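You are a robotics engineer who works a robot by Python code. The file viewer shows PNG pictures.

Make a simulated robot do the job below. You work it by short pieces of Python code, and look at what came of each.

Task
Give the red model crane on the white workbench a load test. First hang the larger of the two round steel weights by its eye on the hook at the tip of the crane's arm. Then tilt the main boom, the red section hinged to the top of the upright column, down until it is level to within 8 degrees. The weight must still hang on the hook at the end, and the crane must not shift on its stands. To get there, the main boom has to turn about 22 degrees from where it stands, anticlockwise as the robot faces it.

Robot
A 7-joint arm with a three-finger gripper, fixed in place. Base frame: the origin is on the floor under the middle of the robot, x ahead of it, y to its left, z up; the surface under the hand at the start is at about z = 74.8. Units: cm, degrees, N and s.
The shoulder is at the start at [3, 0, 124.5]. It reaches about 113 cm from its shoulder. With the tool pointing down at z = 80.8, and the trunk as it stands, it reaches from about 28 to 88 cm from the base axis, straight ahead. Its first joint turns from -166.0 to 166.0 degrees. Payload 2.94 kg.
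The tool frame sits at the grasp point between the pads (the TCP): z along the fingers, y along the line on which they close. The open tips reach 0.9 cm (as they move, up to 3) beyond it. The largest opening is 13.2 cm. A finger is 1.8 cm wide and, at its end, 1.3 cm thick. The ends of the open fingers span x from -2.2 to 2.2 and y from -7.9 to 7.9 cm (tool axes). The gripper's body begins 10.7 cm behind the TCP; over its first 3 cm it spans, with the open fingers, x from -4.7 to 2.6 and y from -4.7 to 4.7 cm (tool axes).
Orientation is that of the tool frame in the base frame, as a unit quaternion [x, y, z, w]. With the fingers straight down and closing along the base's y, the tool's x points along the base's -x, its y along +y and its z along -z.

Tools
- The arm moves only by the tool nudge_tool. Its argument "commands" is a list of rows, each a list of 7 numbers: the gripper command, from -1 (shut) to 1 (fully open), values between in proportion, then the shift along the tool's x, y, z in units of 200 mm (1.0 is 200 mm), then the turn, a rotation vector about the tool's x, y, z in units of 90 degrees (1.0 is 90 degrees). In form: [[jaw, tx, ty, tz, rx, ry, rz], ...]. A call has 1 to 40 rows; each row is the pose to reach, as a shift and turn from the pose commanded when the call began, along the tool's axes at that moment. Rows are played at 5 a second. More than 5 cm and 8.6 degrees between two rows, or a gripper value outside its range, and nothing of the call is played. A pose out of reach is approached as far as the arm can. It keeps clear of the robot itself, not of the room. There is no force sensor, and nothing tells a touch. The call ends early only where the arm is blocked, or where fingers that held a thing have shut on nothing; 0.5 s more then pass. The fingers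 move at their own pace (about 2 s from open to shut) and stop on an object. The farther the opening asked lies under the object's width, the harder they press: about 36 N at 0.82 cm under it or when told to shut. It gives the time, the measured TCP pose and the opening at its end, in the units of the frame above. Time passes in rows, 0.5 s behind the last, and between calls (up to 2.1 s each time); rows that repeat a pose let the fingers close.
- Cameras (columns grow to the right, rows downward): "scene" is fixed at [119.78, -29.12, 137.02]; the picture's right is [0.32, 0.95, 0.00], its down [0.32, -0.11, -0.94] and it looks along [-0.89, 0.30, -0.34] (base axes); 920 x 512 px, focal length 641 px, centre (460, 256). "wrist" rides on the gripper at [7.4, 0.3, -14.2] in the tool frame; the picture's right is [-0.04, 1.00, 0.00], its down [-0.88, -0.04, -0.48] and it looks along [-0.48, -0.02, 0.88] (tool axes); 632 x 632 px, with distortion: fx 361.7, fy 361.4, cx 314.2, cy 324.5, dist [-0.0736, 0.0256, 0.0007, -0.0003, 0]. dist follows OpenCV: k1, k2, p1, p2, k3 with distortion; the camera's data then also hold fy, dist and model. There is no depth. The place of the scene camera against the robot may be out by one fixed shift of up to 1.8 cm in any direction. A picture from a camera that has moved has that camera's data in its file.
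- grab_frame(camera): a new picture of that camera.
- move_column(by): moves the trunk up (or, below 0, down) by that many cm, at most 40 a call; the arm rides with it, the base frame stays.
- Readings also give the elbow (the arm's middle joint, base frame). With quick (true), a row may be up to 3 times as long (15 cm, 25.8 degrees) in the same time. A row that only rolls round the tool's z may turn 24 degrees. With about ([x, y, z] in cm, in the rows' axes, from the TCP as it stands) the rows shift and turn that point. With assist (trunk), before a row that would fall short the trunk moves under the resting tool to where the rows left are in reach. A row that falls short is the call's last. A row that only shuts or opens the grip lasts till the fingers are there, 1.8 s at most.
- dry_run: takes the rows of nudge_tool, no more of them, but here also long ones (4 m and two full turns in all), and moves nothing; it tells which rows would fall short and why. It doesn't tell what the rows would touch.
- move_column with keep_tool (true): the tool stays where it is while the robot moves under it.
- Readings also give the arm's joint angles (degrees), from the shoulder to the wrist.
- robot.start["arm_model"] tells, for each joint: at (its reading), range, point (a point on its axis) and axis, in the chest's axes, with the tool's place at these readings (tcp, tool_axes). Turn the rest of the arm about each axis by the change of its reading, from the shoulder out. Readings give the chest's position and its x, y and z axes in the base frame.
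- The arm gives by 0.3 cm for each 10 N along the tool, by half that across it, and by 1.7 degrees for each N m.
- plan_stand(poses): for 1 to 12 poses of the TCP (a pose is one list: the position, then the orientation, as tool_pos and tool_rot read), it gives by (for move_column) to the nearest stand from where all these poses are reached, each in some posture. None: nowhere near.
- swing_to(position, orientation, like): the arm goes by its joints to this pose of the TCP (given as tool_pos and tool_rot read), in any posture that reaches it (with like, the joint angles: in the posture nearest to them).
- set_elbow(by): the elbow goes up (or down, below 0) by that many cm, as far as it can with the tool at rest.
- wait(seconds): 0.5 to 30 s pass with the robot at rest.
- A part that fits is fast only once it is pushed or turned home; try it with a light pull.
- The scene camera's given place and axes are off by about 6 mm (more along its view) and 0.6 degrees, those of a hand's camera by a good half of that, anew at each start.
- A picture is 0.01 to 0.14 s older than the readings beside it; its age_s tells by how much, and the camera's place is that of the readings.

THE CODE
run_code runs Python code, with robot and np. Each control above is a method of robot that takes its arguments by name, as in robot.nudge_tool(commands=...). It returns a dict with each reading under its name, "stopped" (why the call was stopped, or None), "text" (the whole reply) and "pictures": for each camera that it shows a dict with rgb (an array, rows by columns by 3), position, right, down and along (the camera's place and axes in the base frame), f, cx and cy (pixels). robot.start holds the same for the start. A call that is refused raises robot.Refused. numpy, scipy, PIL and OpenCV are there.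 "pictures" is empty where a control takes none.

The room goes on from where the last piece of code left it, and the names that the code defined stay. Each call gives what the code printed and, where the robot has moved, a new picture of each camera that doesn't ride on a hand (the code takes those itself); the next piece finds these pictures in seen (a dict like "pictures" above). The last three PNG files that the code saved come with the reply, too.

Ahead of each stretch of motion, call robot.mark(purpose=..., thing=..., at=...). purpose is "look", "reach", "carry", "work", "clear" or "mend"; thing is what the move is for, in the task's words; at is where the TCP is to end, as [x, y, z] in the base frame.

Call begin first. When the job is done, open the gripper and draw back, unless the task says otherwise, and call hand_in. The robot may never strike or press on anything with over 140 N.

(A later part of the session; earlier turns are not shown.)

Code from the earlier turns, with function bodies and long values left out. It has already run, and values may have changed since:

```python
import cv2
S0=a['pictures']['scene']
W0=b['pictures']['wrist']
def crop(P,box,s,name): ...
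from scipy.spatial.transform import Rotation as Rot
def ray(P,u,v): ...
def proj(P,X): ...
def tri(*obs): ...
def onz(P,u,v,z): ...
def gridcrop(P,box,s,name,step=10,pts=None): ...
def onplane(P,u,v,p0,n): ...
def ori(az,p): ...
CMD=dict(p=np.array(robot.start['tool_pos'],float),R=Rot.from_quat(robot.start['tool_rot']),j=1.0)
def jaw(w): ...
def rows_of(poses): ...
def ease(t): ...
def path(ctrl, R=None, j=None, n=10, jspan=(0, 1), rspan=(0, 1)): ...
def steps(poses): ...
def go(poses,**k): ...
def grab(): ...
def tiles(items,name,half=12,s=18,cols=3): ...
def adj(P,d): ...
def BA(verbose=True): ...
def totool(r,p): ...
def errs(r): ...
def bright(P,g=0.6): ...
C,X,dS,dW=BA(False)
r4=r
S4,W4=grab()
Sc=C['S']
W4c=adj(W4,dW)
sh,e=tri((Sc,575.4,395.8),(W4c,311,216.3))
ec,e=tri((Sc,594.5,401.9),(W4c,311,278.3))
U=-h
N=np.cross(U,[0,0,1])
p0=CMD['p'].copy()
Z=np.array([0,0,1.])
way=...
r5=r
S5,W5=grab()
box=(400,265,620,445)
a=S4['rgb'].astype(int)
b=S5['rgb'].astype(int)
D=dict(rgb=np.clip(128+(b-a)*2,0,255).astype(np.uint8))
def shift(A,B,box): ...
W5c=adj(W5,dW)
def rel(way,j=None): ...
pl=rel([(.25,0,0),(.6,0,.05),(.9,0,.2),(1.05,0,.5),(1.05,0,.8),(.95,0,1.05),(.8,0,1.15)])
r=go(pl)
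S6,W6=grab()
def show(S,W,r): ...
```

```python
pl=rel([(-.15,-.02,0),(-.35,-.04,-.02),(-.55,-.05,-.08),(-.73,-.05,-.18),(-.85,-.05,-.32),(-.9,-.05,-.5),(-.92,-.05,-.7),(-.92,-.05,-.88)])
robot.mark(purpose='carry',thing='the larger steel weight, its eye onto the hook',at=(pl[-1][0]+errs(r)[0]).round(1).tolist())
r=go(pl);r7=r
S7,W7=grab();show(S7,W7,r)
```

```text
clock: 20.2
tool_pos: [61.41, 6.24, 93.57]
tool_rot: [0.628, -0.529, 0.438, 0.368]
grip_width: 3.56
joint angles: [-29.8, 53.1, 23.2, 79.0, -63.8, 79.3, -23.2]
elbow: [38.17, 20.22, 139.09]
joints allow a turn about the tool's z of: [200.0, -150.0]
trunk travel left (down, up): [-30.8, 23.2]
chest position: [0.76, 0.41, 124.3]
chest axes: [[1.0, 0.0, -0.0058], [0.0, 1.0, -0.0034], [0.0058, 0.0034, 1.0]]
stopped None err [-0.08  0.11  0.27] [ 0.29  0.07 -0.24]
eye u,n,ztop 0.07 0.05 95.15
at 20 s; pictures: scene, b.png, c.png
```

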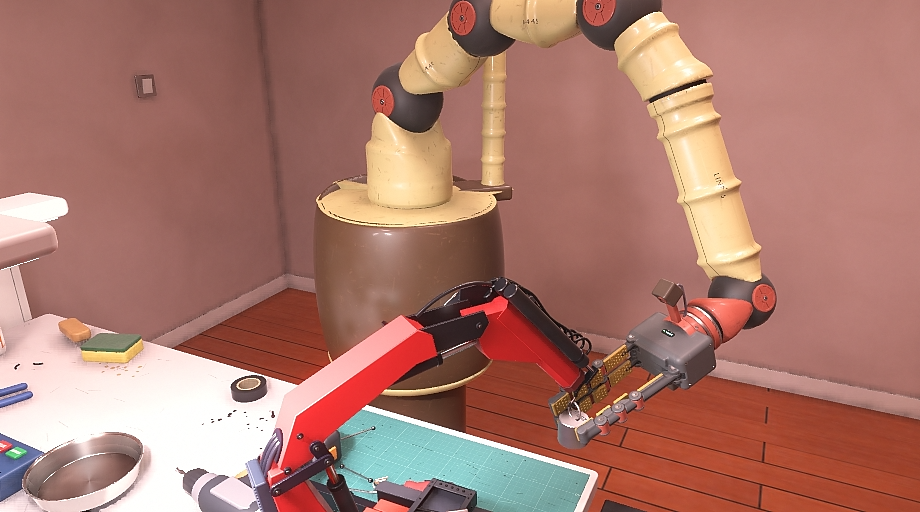

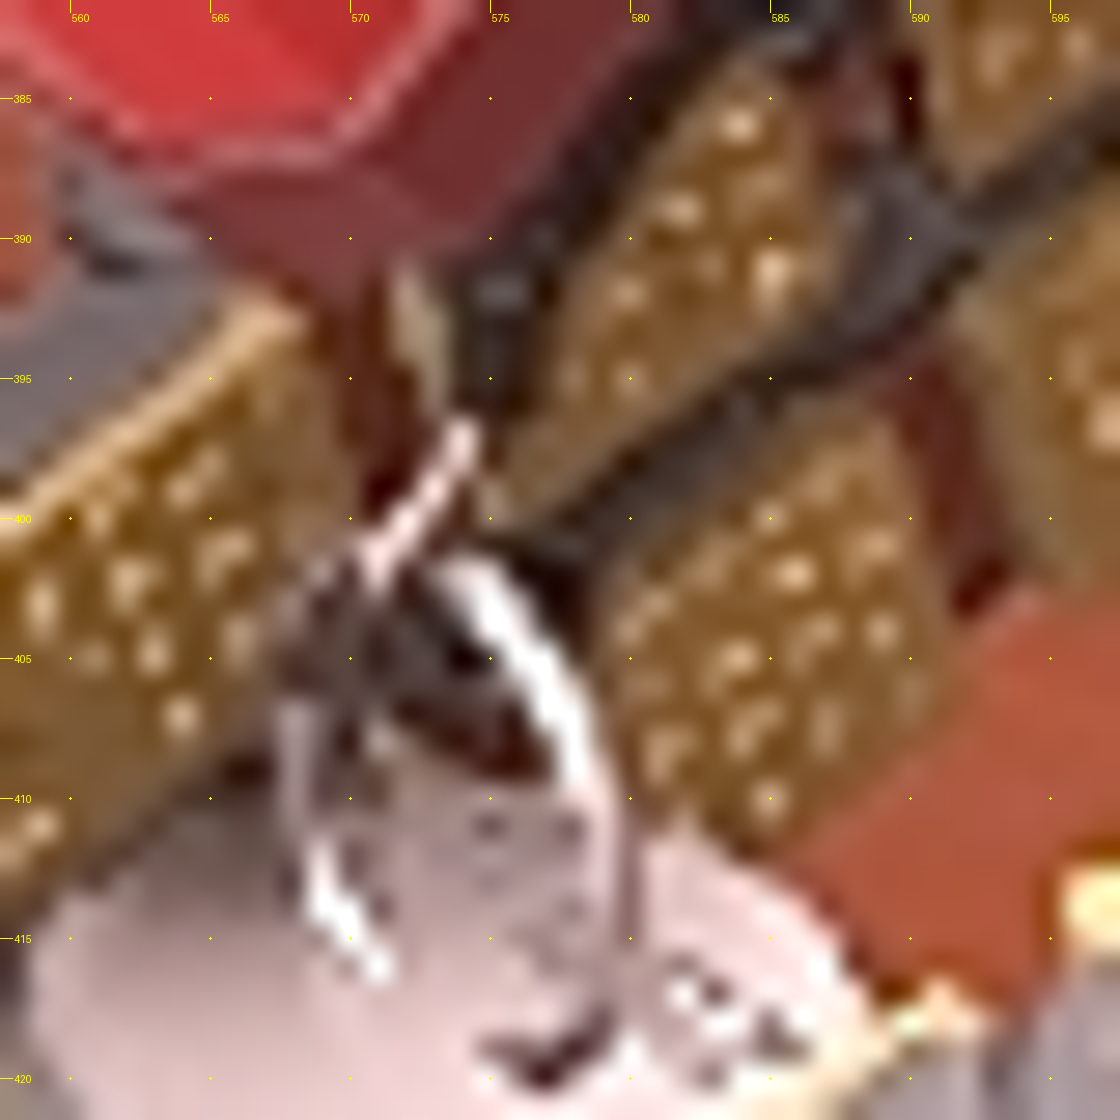

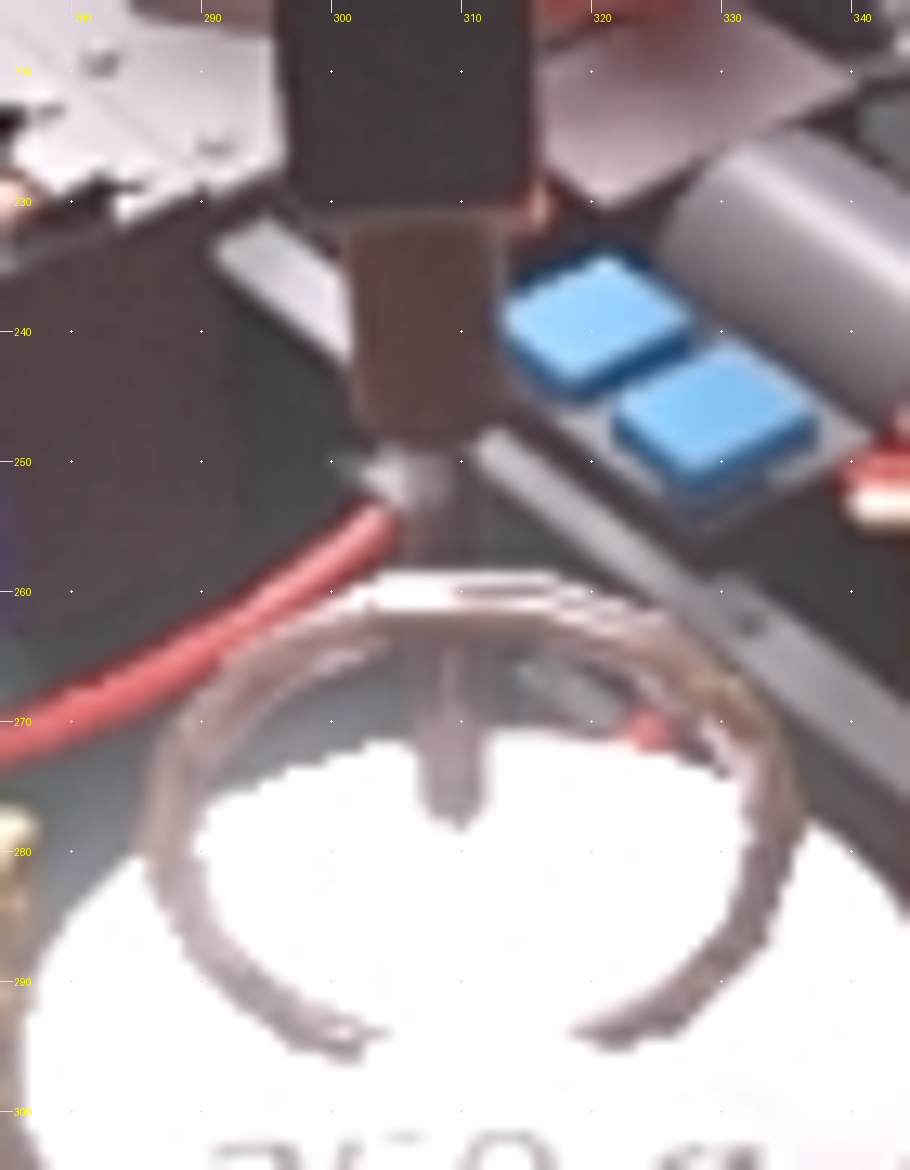

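```python
pl=rel([(0,0,-.15),(0,0,-.28)])
p,R,_=pl[-1]
pl+=[(p,R,jaw(3.6)),(p,R,jaw(6.5))]
for s in [.05,.18,.38,.62,.82,.95,1]: pl.append((p+s*(7*U)+s*s*1.5*Z,R,jaw(6.5)))
robot.mark(purpose='clear',thing='the weight on the hook',at=(pl[-1][0]+errs(r)[0]).round(1).tolist())
r=go(pl);r8=r
S8,W8=grab()
gridcrop(bright(S8,.8),(540,375,620,455),14,'b.png',step=10)
crop(W8,(0,0,632,632),2.2,'a.png')
gridcrop(W0,(340,220,470,335),11,'c.png',step=10)
```

```text
clock: 23.2
tool_pos: [60.32, 13.1, 94.74]
tool_rot: [0.626, -0.528, 0.439, 0.369]
grip_width: 6.5
joint angles: [-35.6, 54.8, 21.1, 75.4, -58.4, 83.8, -25.4]
elbow: [36.37, 23.9, 138.9]
joints allow a turn about the tool's z of: [200.0, -140.0]
trunk travel left (down, up): [-30.8, 23.2]
chest position: [0.7, 0.48, 124.3]
chest axes: [[1.0, 0.0, -0.0053], [0.0, 1.0, -0.004], [0.0053, 0.004, 1.0]]
stopped None err [0.04 0.08 0.22] [ 0.03 -0.   -0.3 ]
at 23 s; pictures: scene, b.png, a.png, c.png
```

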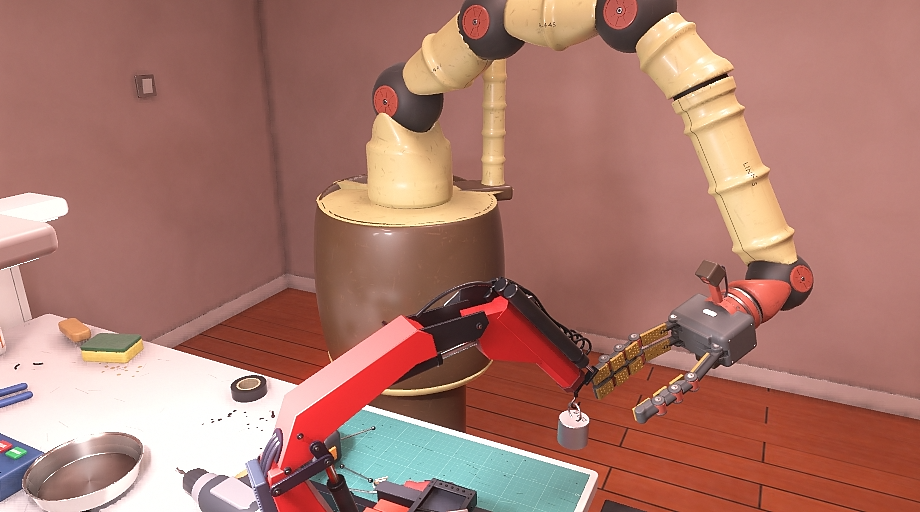

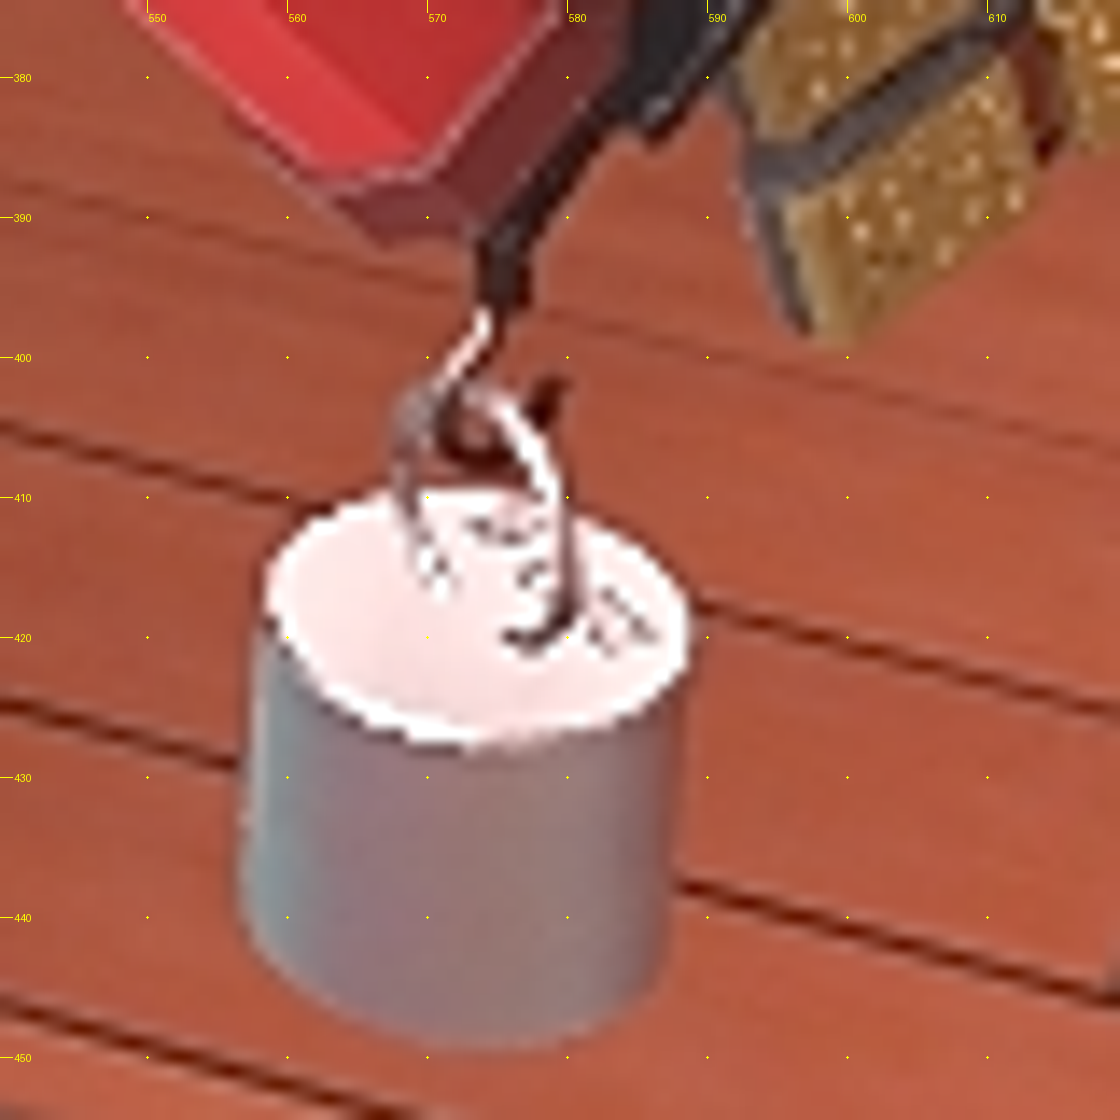

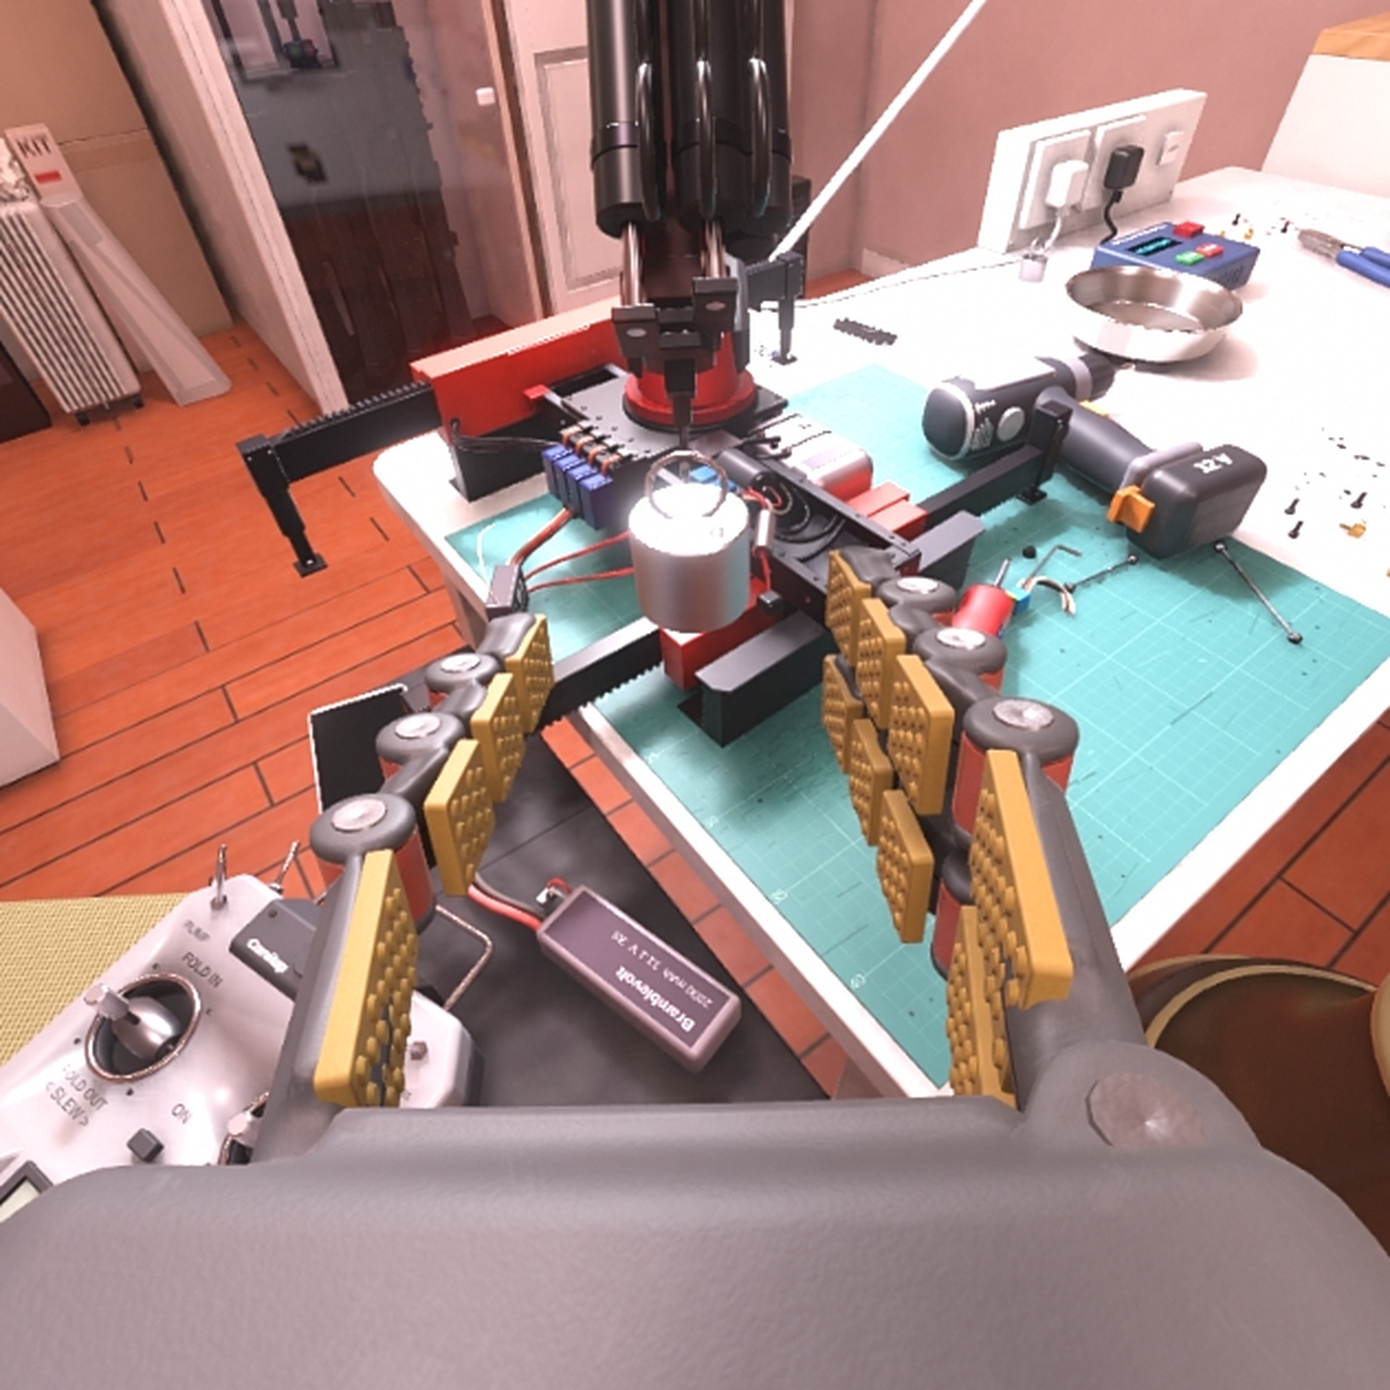

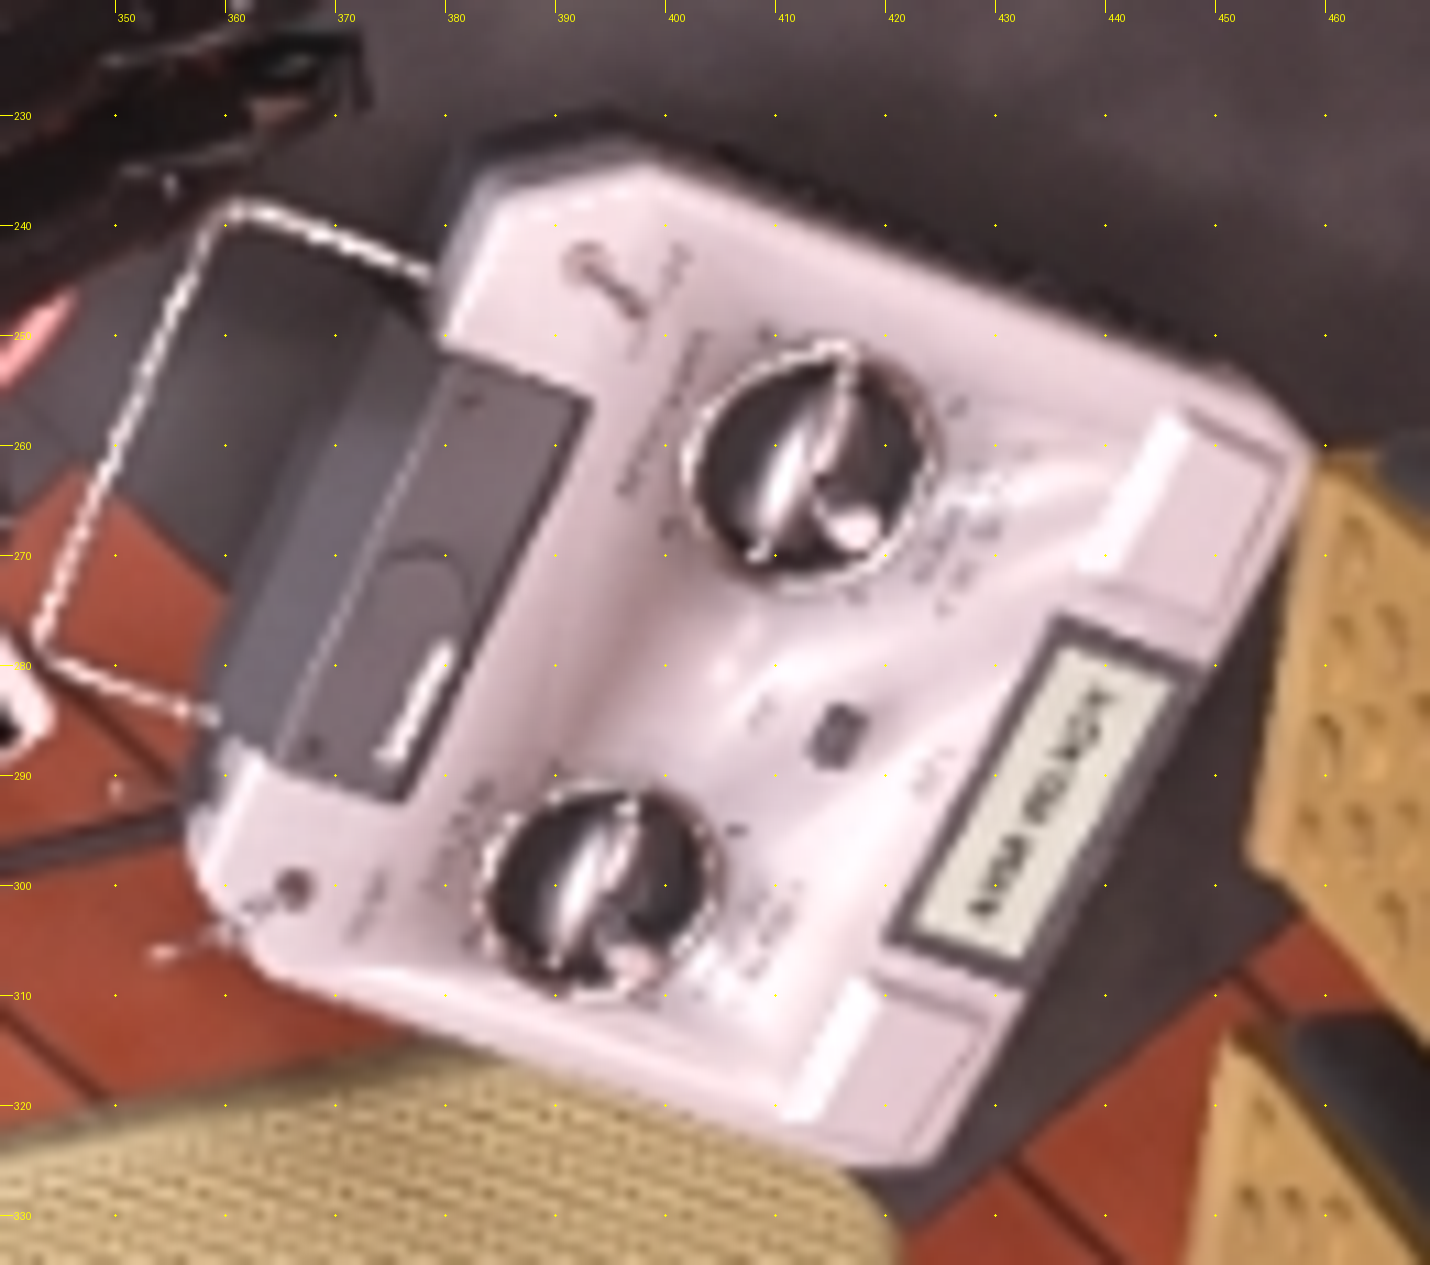

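```python
gridcrop(W8,(0,375,150,560),7.5,'a.png',step=10)
gridcrop(W4,(0,400,150,560),7.5,'b.png',step=10)
W8c=adj(W8,dW)
for nm_,a,b in [('scr1',(400.5,267.3),(27.7,465)),('scr2',(409,249.7),(53,486.6)),('scr3',(426.6,256.3),(12.4,529.2)),('toggle base',(392.6,243.6),(85,452)),('toggle tip',(397,247.3),(68,446.8)),('ant screw1',(382.2,256),(72.6,428)),('ant screw2',(368,287.3),(31,397.6)),('pump base',(366.2,300.3),(9,394.6)),('stick root',(413.8,263.8),(16,493))]:
    print(nm_,tri((C['W0'],*a),(C['W1'],*b)))
print('fold stick top',tri((C['W0'],397,307.4),(W8c,96/2.2-.5,995/2.2-.5),(W4c,33/2.2-.5,1090/2.2-.5)))
print('boom stick top',tri((C['W0'],417.3,267.5),(W8c,240/2.2-.5,1128/2.2-.5)))
```

```text
scr1 (array([77.68, 16.91, 73.05]), [0.02, 0.02])
scr2 (array([73.9 , 18.44, 73.04]), [0.01, 0.01])
scr3 (array([75.41, 22.23, 73.09]), [0.02, 0.02])
toggle base (array([72.5 , 14.95, 73.08]), [0.01, 0.01])
toggle tip (array([72.62, 15.4 , 75.41]), [0.03, 0.03])
ant screw1 (array([74.97, 12.87, 73.36]), [0.0, 0.0])
ant screw2 (array([81.91, 10.1 , 73.3 ]), [0.03, 0.03])
pump base (array([85.18,  9.87, 72.93]), [0.0, 0.0])
stick root (array([76.82, 19.54, 73.45]), [0.07, 0.07])
fold stick top (array([85.48, 15.97, 76.28]), [0.09, 0.13, 0.14])
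boom stick top (array([76.75, 19.66, 76.  ]), [0.04, 0.04])
at 23 s; pictures: a.png, b.png
```

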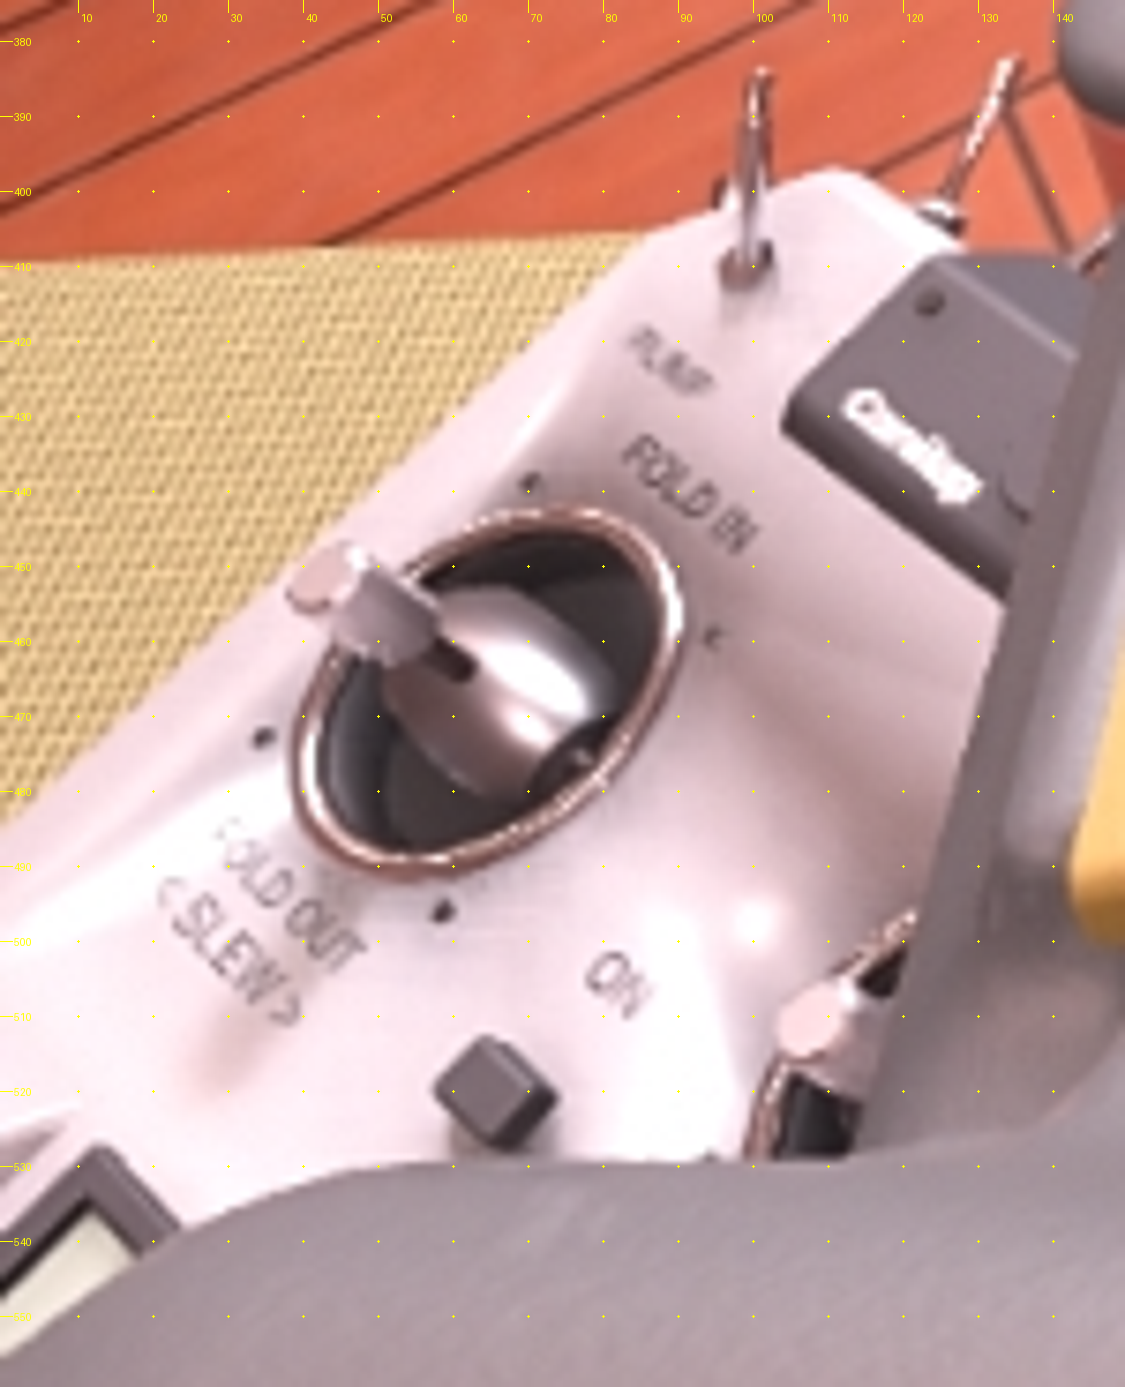

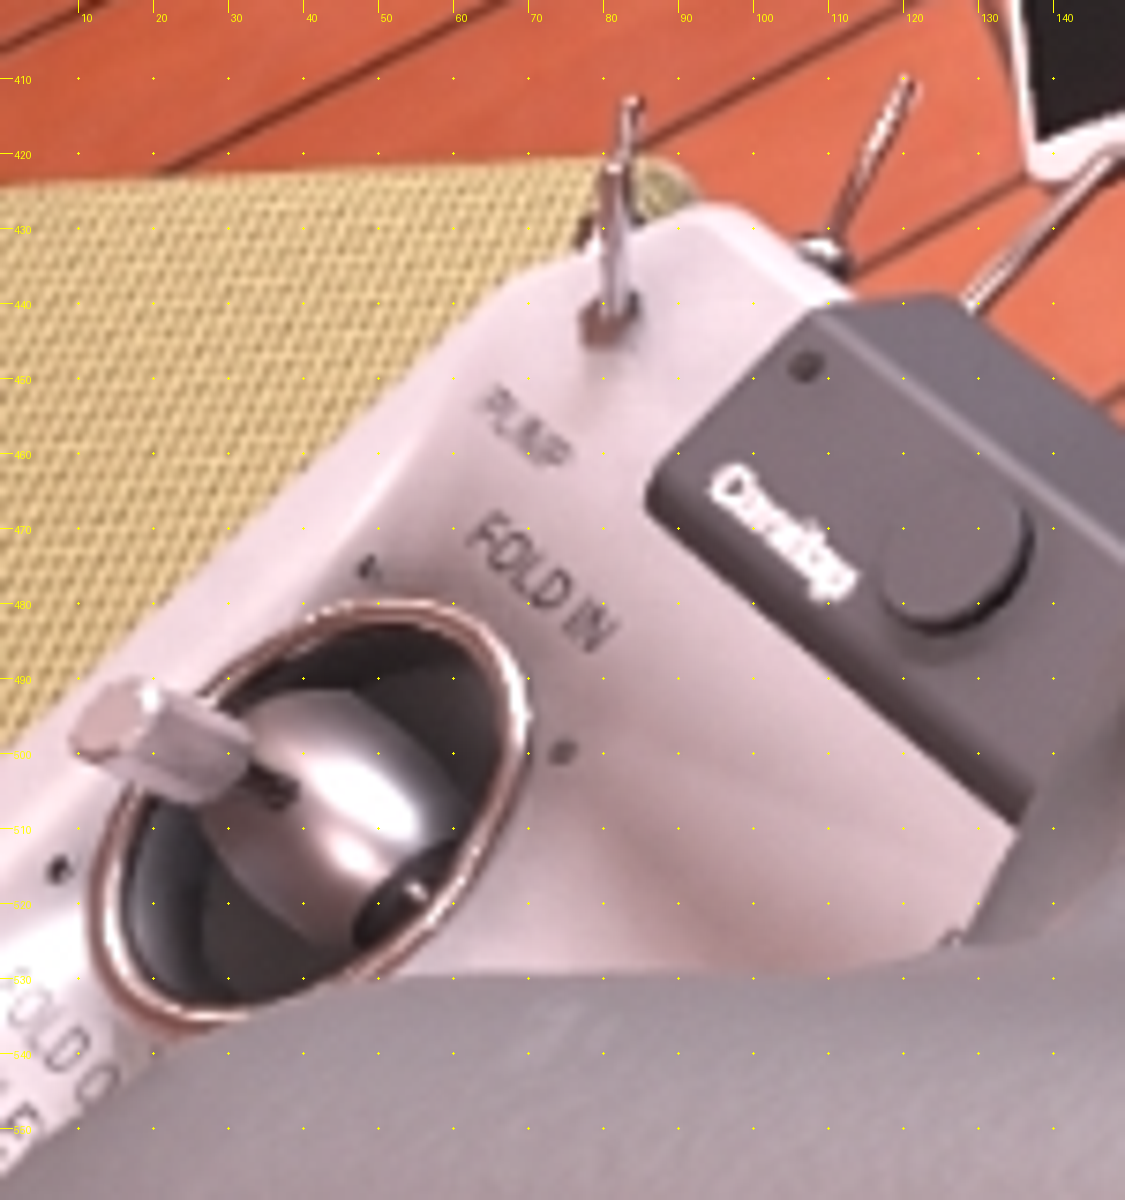

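```python
Pc=(X['k1']+X['k2'])/2
piv=onplane(Sc,287.3,470,Pc+2.2*N,N)-2.2*N;kn=onplane(Sc,478.6,325.3,Pc+1.9*N,N)-1.9*N
print('pivot',piv,'knuckle',kn,np.degrees(np.arctan2((kn-piv)[2],(kn-piv)@U)))
def turn(p,a): return piv+Rot.from_rotvec(-N*np.radians(a)).apply(p-piv)
hp=sh+1.1*Z
for a in (0,14,18,20,22,24): print(a,(turn(hp,a)-7.5*Z).round(1),proj(Sc,turn(hp,a)-4.4*Z).round())
gridcrop(bright(W8),(230,260,400,360),8,'a.png')
gridcrop(bright(W0),(270,170,330,240),14,'b.png')
Fw=np.array([np.cos(np.radians(-112)),np.sin(np.radians(-112)),0]);Rd=ori(158,90);tx=Rd.apply([1,0,0]);print(Rd.as_matrix().round(2))
stick=np.array([76.65,19.6,76.1]);OPEN=3.0
T=stick-1.15*tx;T[2]=82
pl=path([(63,20,95),(T[0],T[1]+1,92),T],Rd,jaw(OPEN),n=25)
print(T,steps(pl),robot.dry_run(commands=rows_of(pl))['text'])
obs=np.array([(61.2,8,98),(61.4,6.7,102),(61.8,6.3,91),(62,0,109)])
print(min(np.linalg.norm(obs-(p+R.apply(q)),axis=1).min() for p,R,_ in pl for q in [(9,0,-15),(0,-4.7,-11),(2.6,4.7,-11)]))
```

```text
pivot [ 67.65342294 -28.58202599 100.07      ] knuckle [ 64.27886527  -9.45993154 109.23      ] 25.255016134358367
0 [61.8  4.4 89.7] [[573. 420.]]
14 [62.1  2.8 81.7] [[558. 481.]]
18 [62.3  2.  79.5] [[552. 498.]]
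20 [62.4  1.5 78.4] [[548. 506.]]
22 [62.5  1.  77.4] [[545. 515.]]
24 [62.6  0.4 76.4] [[541. 523.]]
[[-0.93  0.37 -0.  ]
 [ 0.37  0.93  0.  ]
 [ 0.    0.   -1.  ]]
[77.71626143 19.16920242 82.        ] (np.float64(1.6296107496787138), np.float64(7.989001114104078)) every row is in reach
15.618175280709815
at 23 s; pictures: scene, a.png, b.png
```

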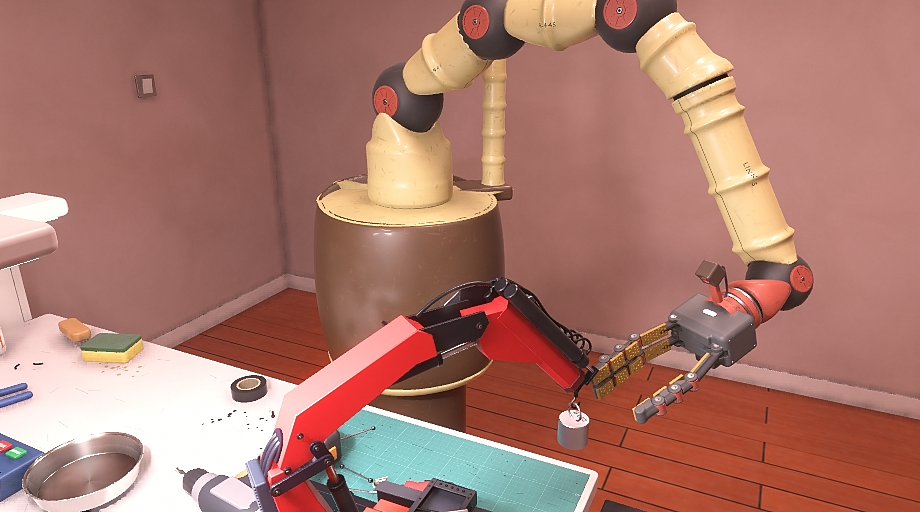

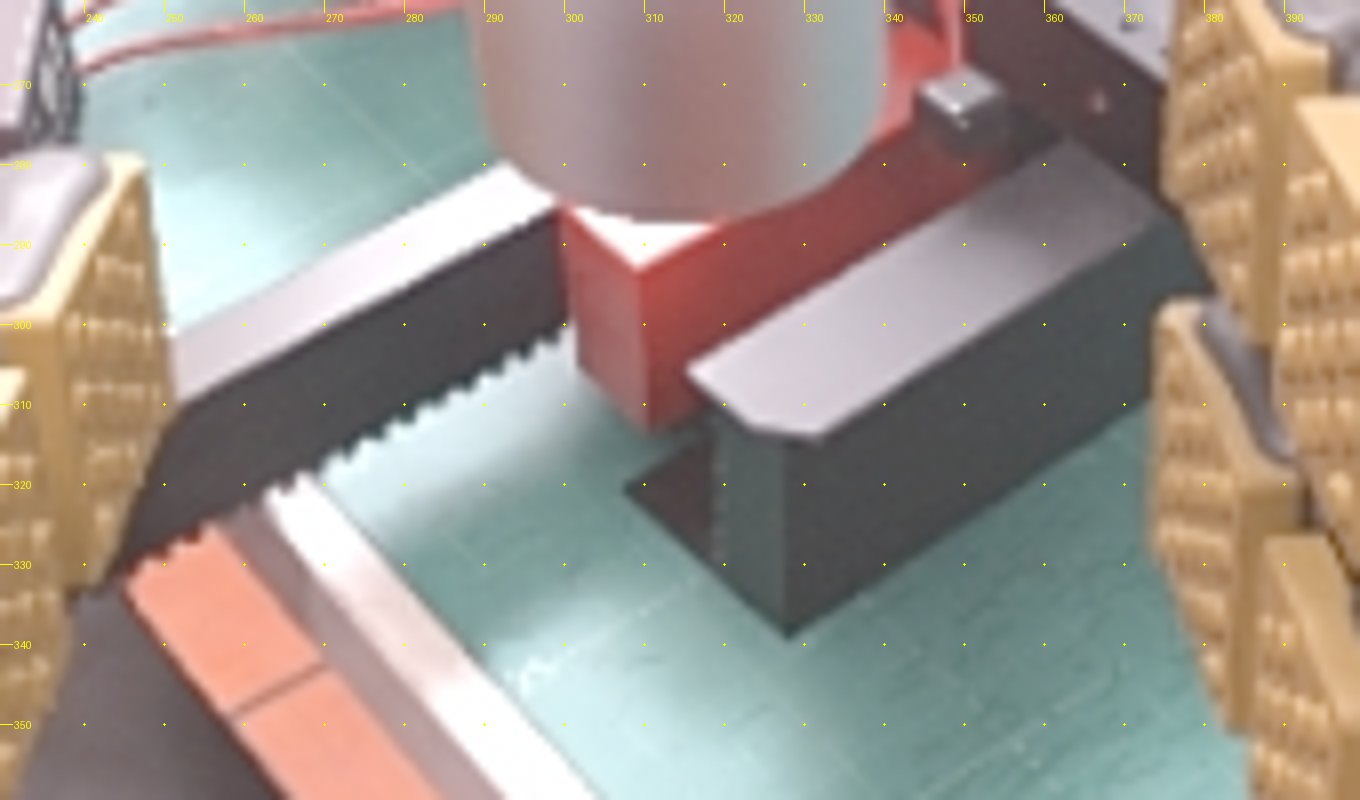

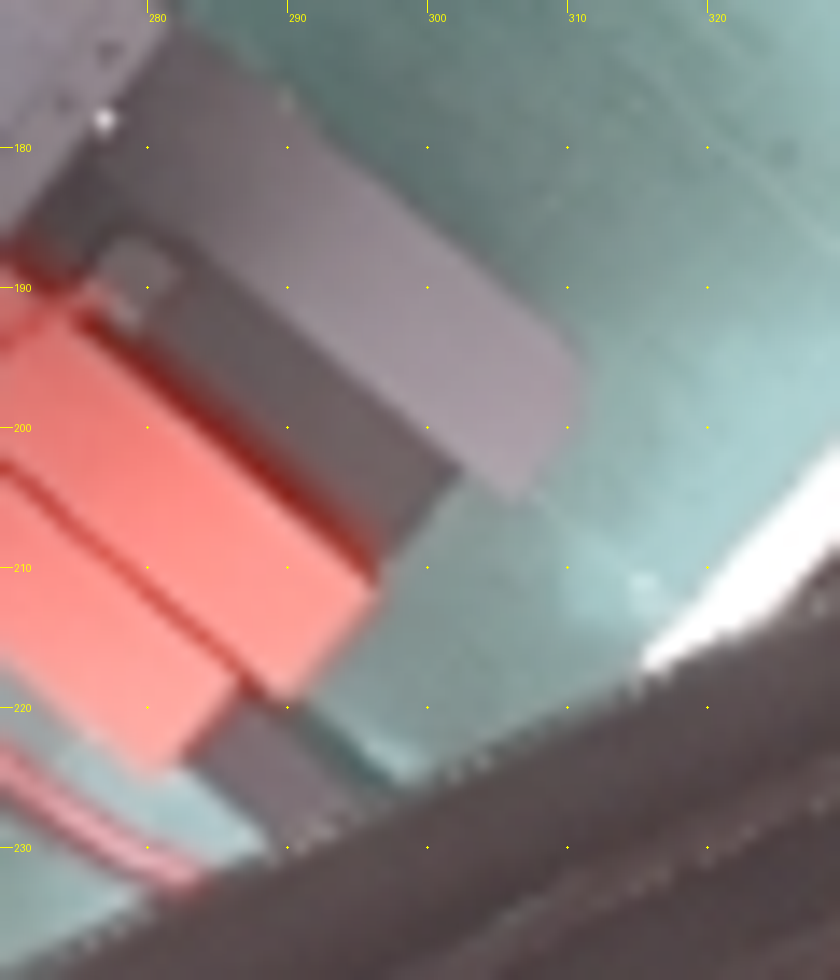

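```python
print('bumper',tri((C['W0'],310.5,199.8),(W8c,323,313.3)),tri((C['W0'],311,194.5),(W8c,332,314.3)),tri((C['W0'],306.3,205.3),(W8c,315,305.7)))
pl=path([(64,17,95),(T[0]-.5,T[1]+.5,91),T],Rd,jaw(OPEN),n=25)
robot.mark(purpose='reach',thing="the BOOM stick of the crane's remote",at=T.round(1).tolist())
r=go(pl);r9=r
S9,W9=grab();W9c=adj(W9,dW)
crop(W9,(0,0,632,632),2.2,'a.png')
q=proj(W9c,stick)[0];print(q)
gridcrop(W9,(230,170,400,340),8,'b.png',pts=proj(W9c,np.array([stick,(77.68,16.91,73.05),(73.9,18.44,73.04),(75.41,22.23,73.09)])))
```

```text
bumper (array([62.16, -1.39, 79.24]), [0.03, 0.03]) (array([61.21, -1.25, 79.36]), [0.05, 0.05]) (array([63.08, -2.17, 79.45]), [0.0, 0.0])
clock: 28.7
tool_pos: [77.65, 19.3, 82.26]
tool_rot: [0.189, 0.982, -0.001, -0.002]
grip_width: 3.02
joint angles: [-14.4, 63.9, 16.1, 51.7, 0.1, 48.1, 36.1]
elbow: [44.38, 10.46, 133.91]
joints allow a turn about the tool's z of: [130.0, -200.0]
trunk travel left (down, up): [-30.8, 23.2]
chest position: [0.78, 0.31, 124.33]
chest axes: [[1.0, 0.0, -0.0069], [0.0, 1.0, -0.0026], [0.0069, 0.0026, 1.0]]
stopped None err [-0.07  0.13  0.26] [-0.07  0.25  0.21]
[309.20669325 253.68866087]
at 29 s; pictures: scene, a.png, b.png
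```

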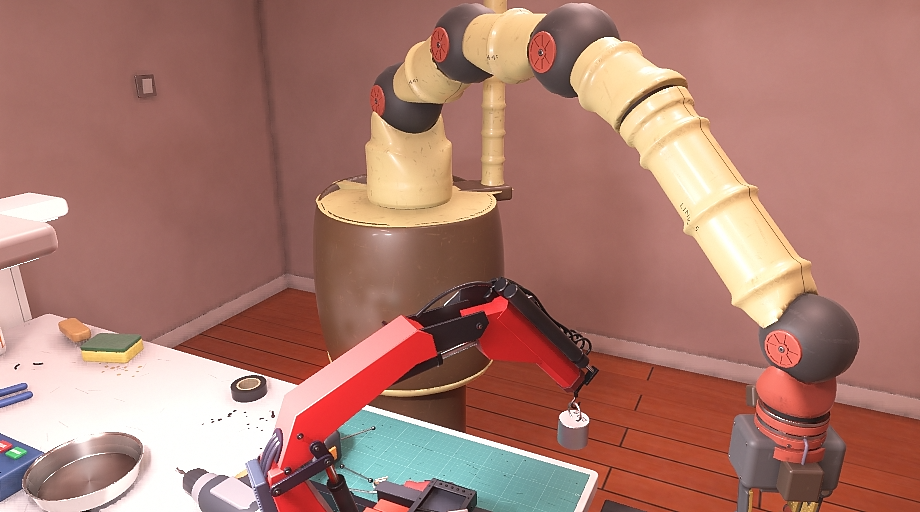

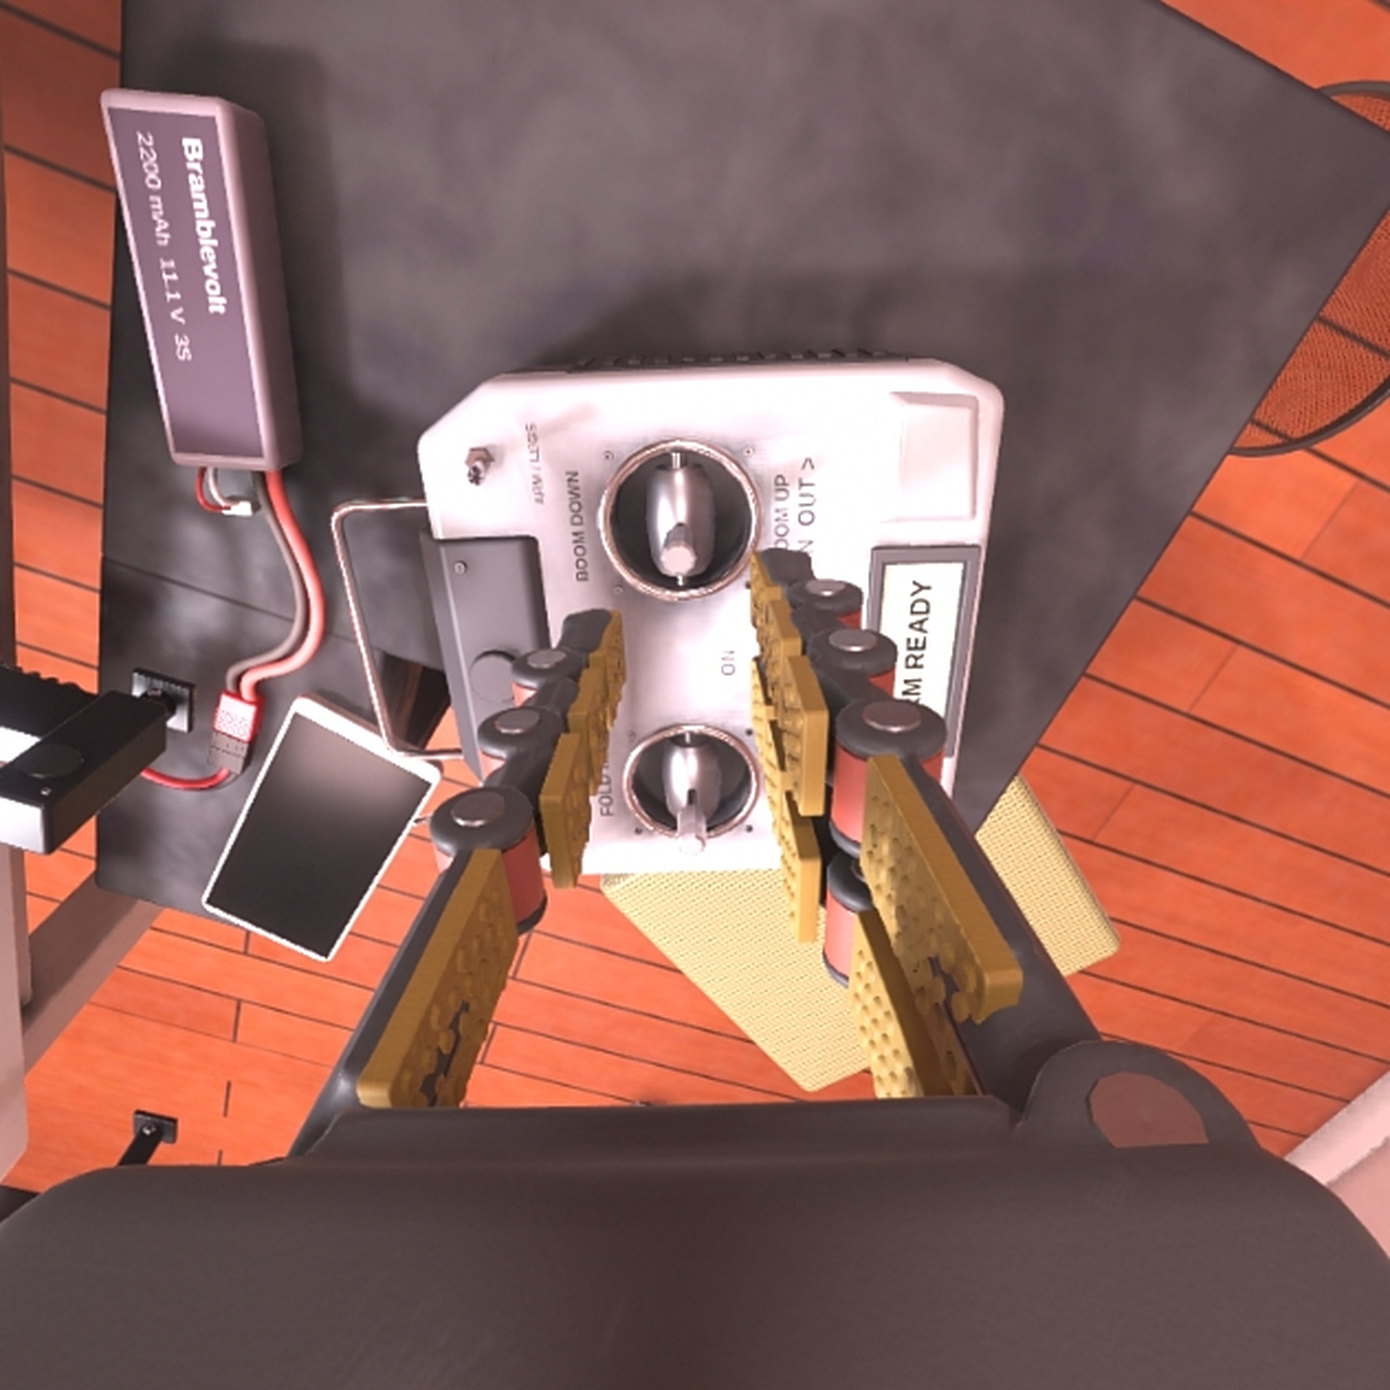

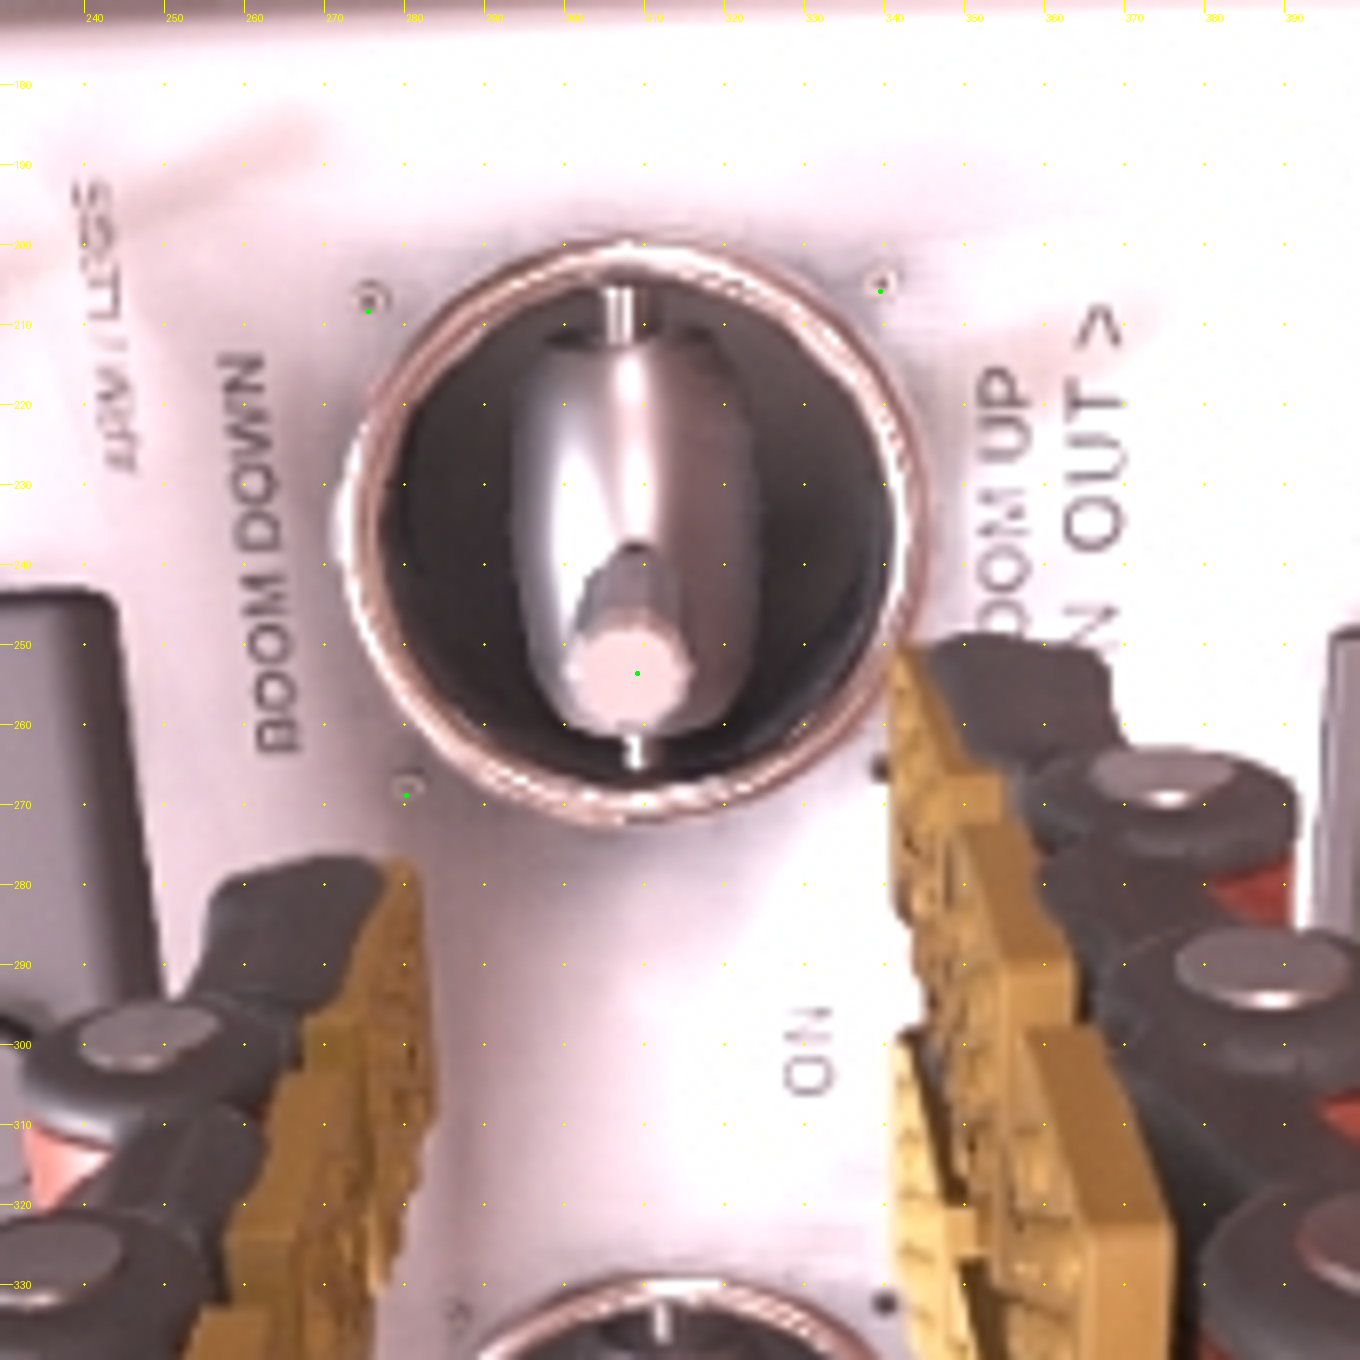

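```python
st,e=tri((W9c,308,254.3),(W8c,107.5,511),(C['W0'],417.3,267.5));print('stick',st,e)
a,b=onz(W9c,275.7,207,73.05),onz(W9c,339.7,205,73.05);c=onz(W9c,280.5,267.7,73.05)
print(np.degrees(np.arctan2(*(a-b)[1::-1])),np.degrees(np.arctan2(*(c-a)[1::-1])),(b+c)/2)
st=onz(W9c,308,254.3,st[2]);print(st,totool(r9,st))
eP,eR=errs(r)
T=st-1.1*tx+Fw*(1.5-0.45-0.25);T[2]=st[2]-1.0+2.95
pl=path([T-eP+1.5*Z,T-eP],None,None,n=6)
robot.mark(purpose='reach',thing="the BOOM stick of the crane's remote",at=T.round(1).tolist())
r=go(pl);r10=r
S10,W10=grab();W10c=adj(W10,dW)
gridcrop(W10,(240,190,400,340),8,'b.png',pts=proj(W10c,st))
m=np.zeros((512,920),np.uint8)
cv2.fillPoly(m,[np.array([(300,414),(417,331),(484,312),(506,298),(514,286),(586,360),(575,389),(563,388),(538,361),(492,358),(478,338),(436,353),(414,366),(325,440)])],1)
vv,uu=np.nonzero(m);vv,uu=vv[::3],uu[::3]
P3=np.array([onplane(Sc,u_,v_,Pc+1.6*N,N) for u_,v_ in zip(uu,vv)]);REF=S10['rgb'][vv,uu].astype(np.int16)
ANG=np.arange(-4,32,.25);IDX=[]
for a_ in ANG:
    q=np.round(proj(Sc,piv+Rot.from_rotvec(-N*np.radians(a_)).apply(P3-piv))).astype(int);IDX.append(np.clip(q[:,1],0,511)*920+q[:,0])
IDX=np.array(IDX)
def angle(S):
    f=S['rgb'].reshape(-1,3).astype(np.int16);sc=np.minimum(np.abs(f[IDX]-REF).sum(2),90).mean(1);i=sc.argmin();return float(ANG[i]),round(float(sc[i]),1)
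import time;t=time.time();print(angle(S0),angle(S8),time.time()-t)
```

```text
stick [76.62 19.59 76.36] [0.05, 0.04, 0.03]
-112.34955284001848 -22.036226940145415 [76.485 19.61  73.05 ]
[76.58 19.56 76.36] [ 1.07 -0.14  5.9 ]
clock: 30.1
tool_pos: [77.24, 18.45, 78.41]
tool_rot: [0.189, 0.982, 0.0, -0.002]
grip_width: 3.02
joint angles: [-13.8, 67.1, 16.7, 50.1, 0.1, 45.9, 35.5]
elbow: [44.82, 10.51, 131.4]
joints allow a turn about the tool's z of: [130.0, -200.0]
trunk travel left (down, up): [-30.8, 23.2]
chest position: [0.8, 0.3, 124.33]
chest axes: [[1.0, 0.0, -0.007], [0.0, 1.0, -0.0026], [0.007, 0.0026, 1.0]]
stopped None err [-0.13  0.17  0.36] [0.04 0.22 0.21]
(0.0, 8.4) (0.0, 3.8) 0.039456844329833984
at 30 s; pictures: scene, b.png
```

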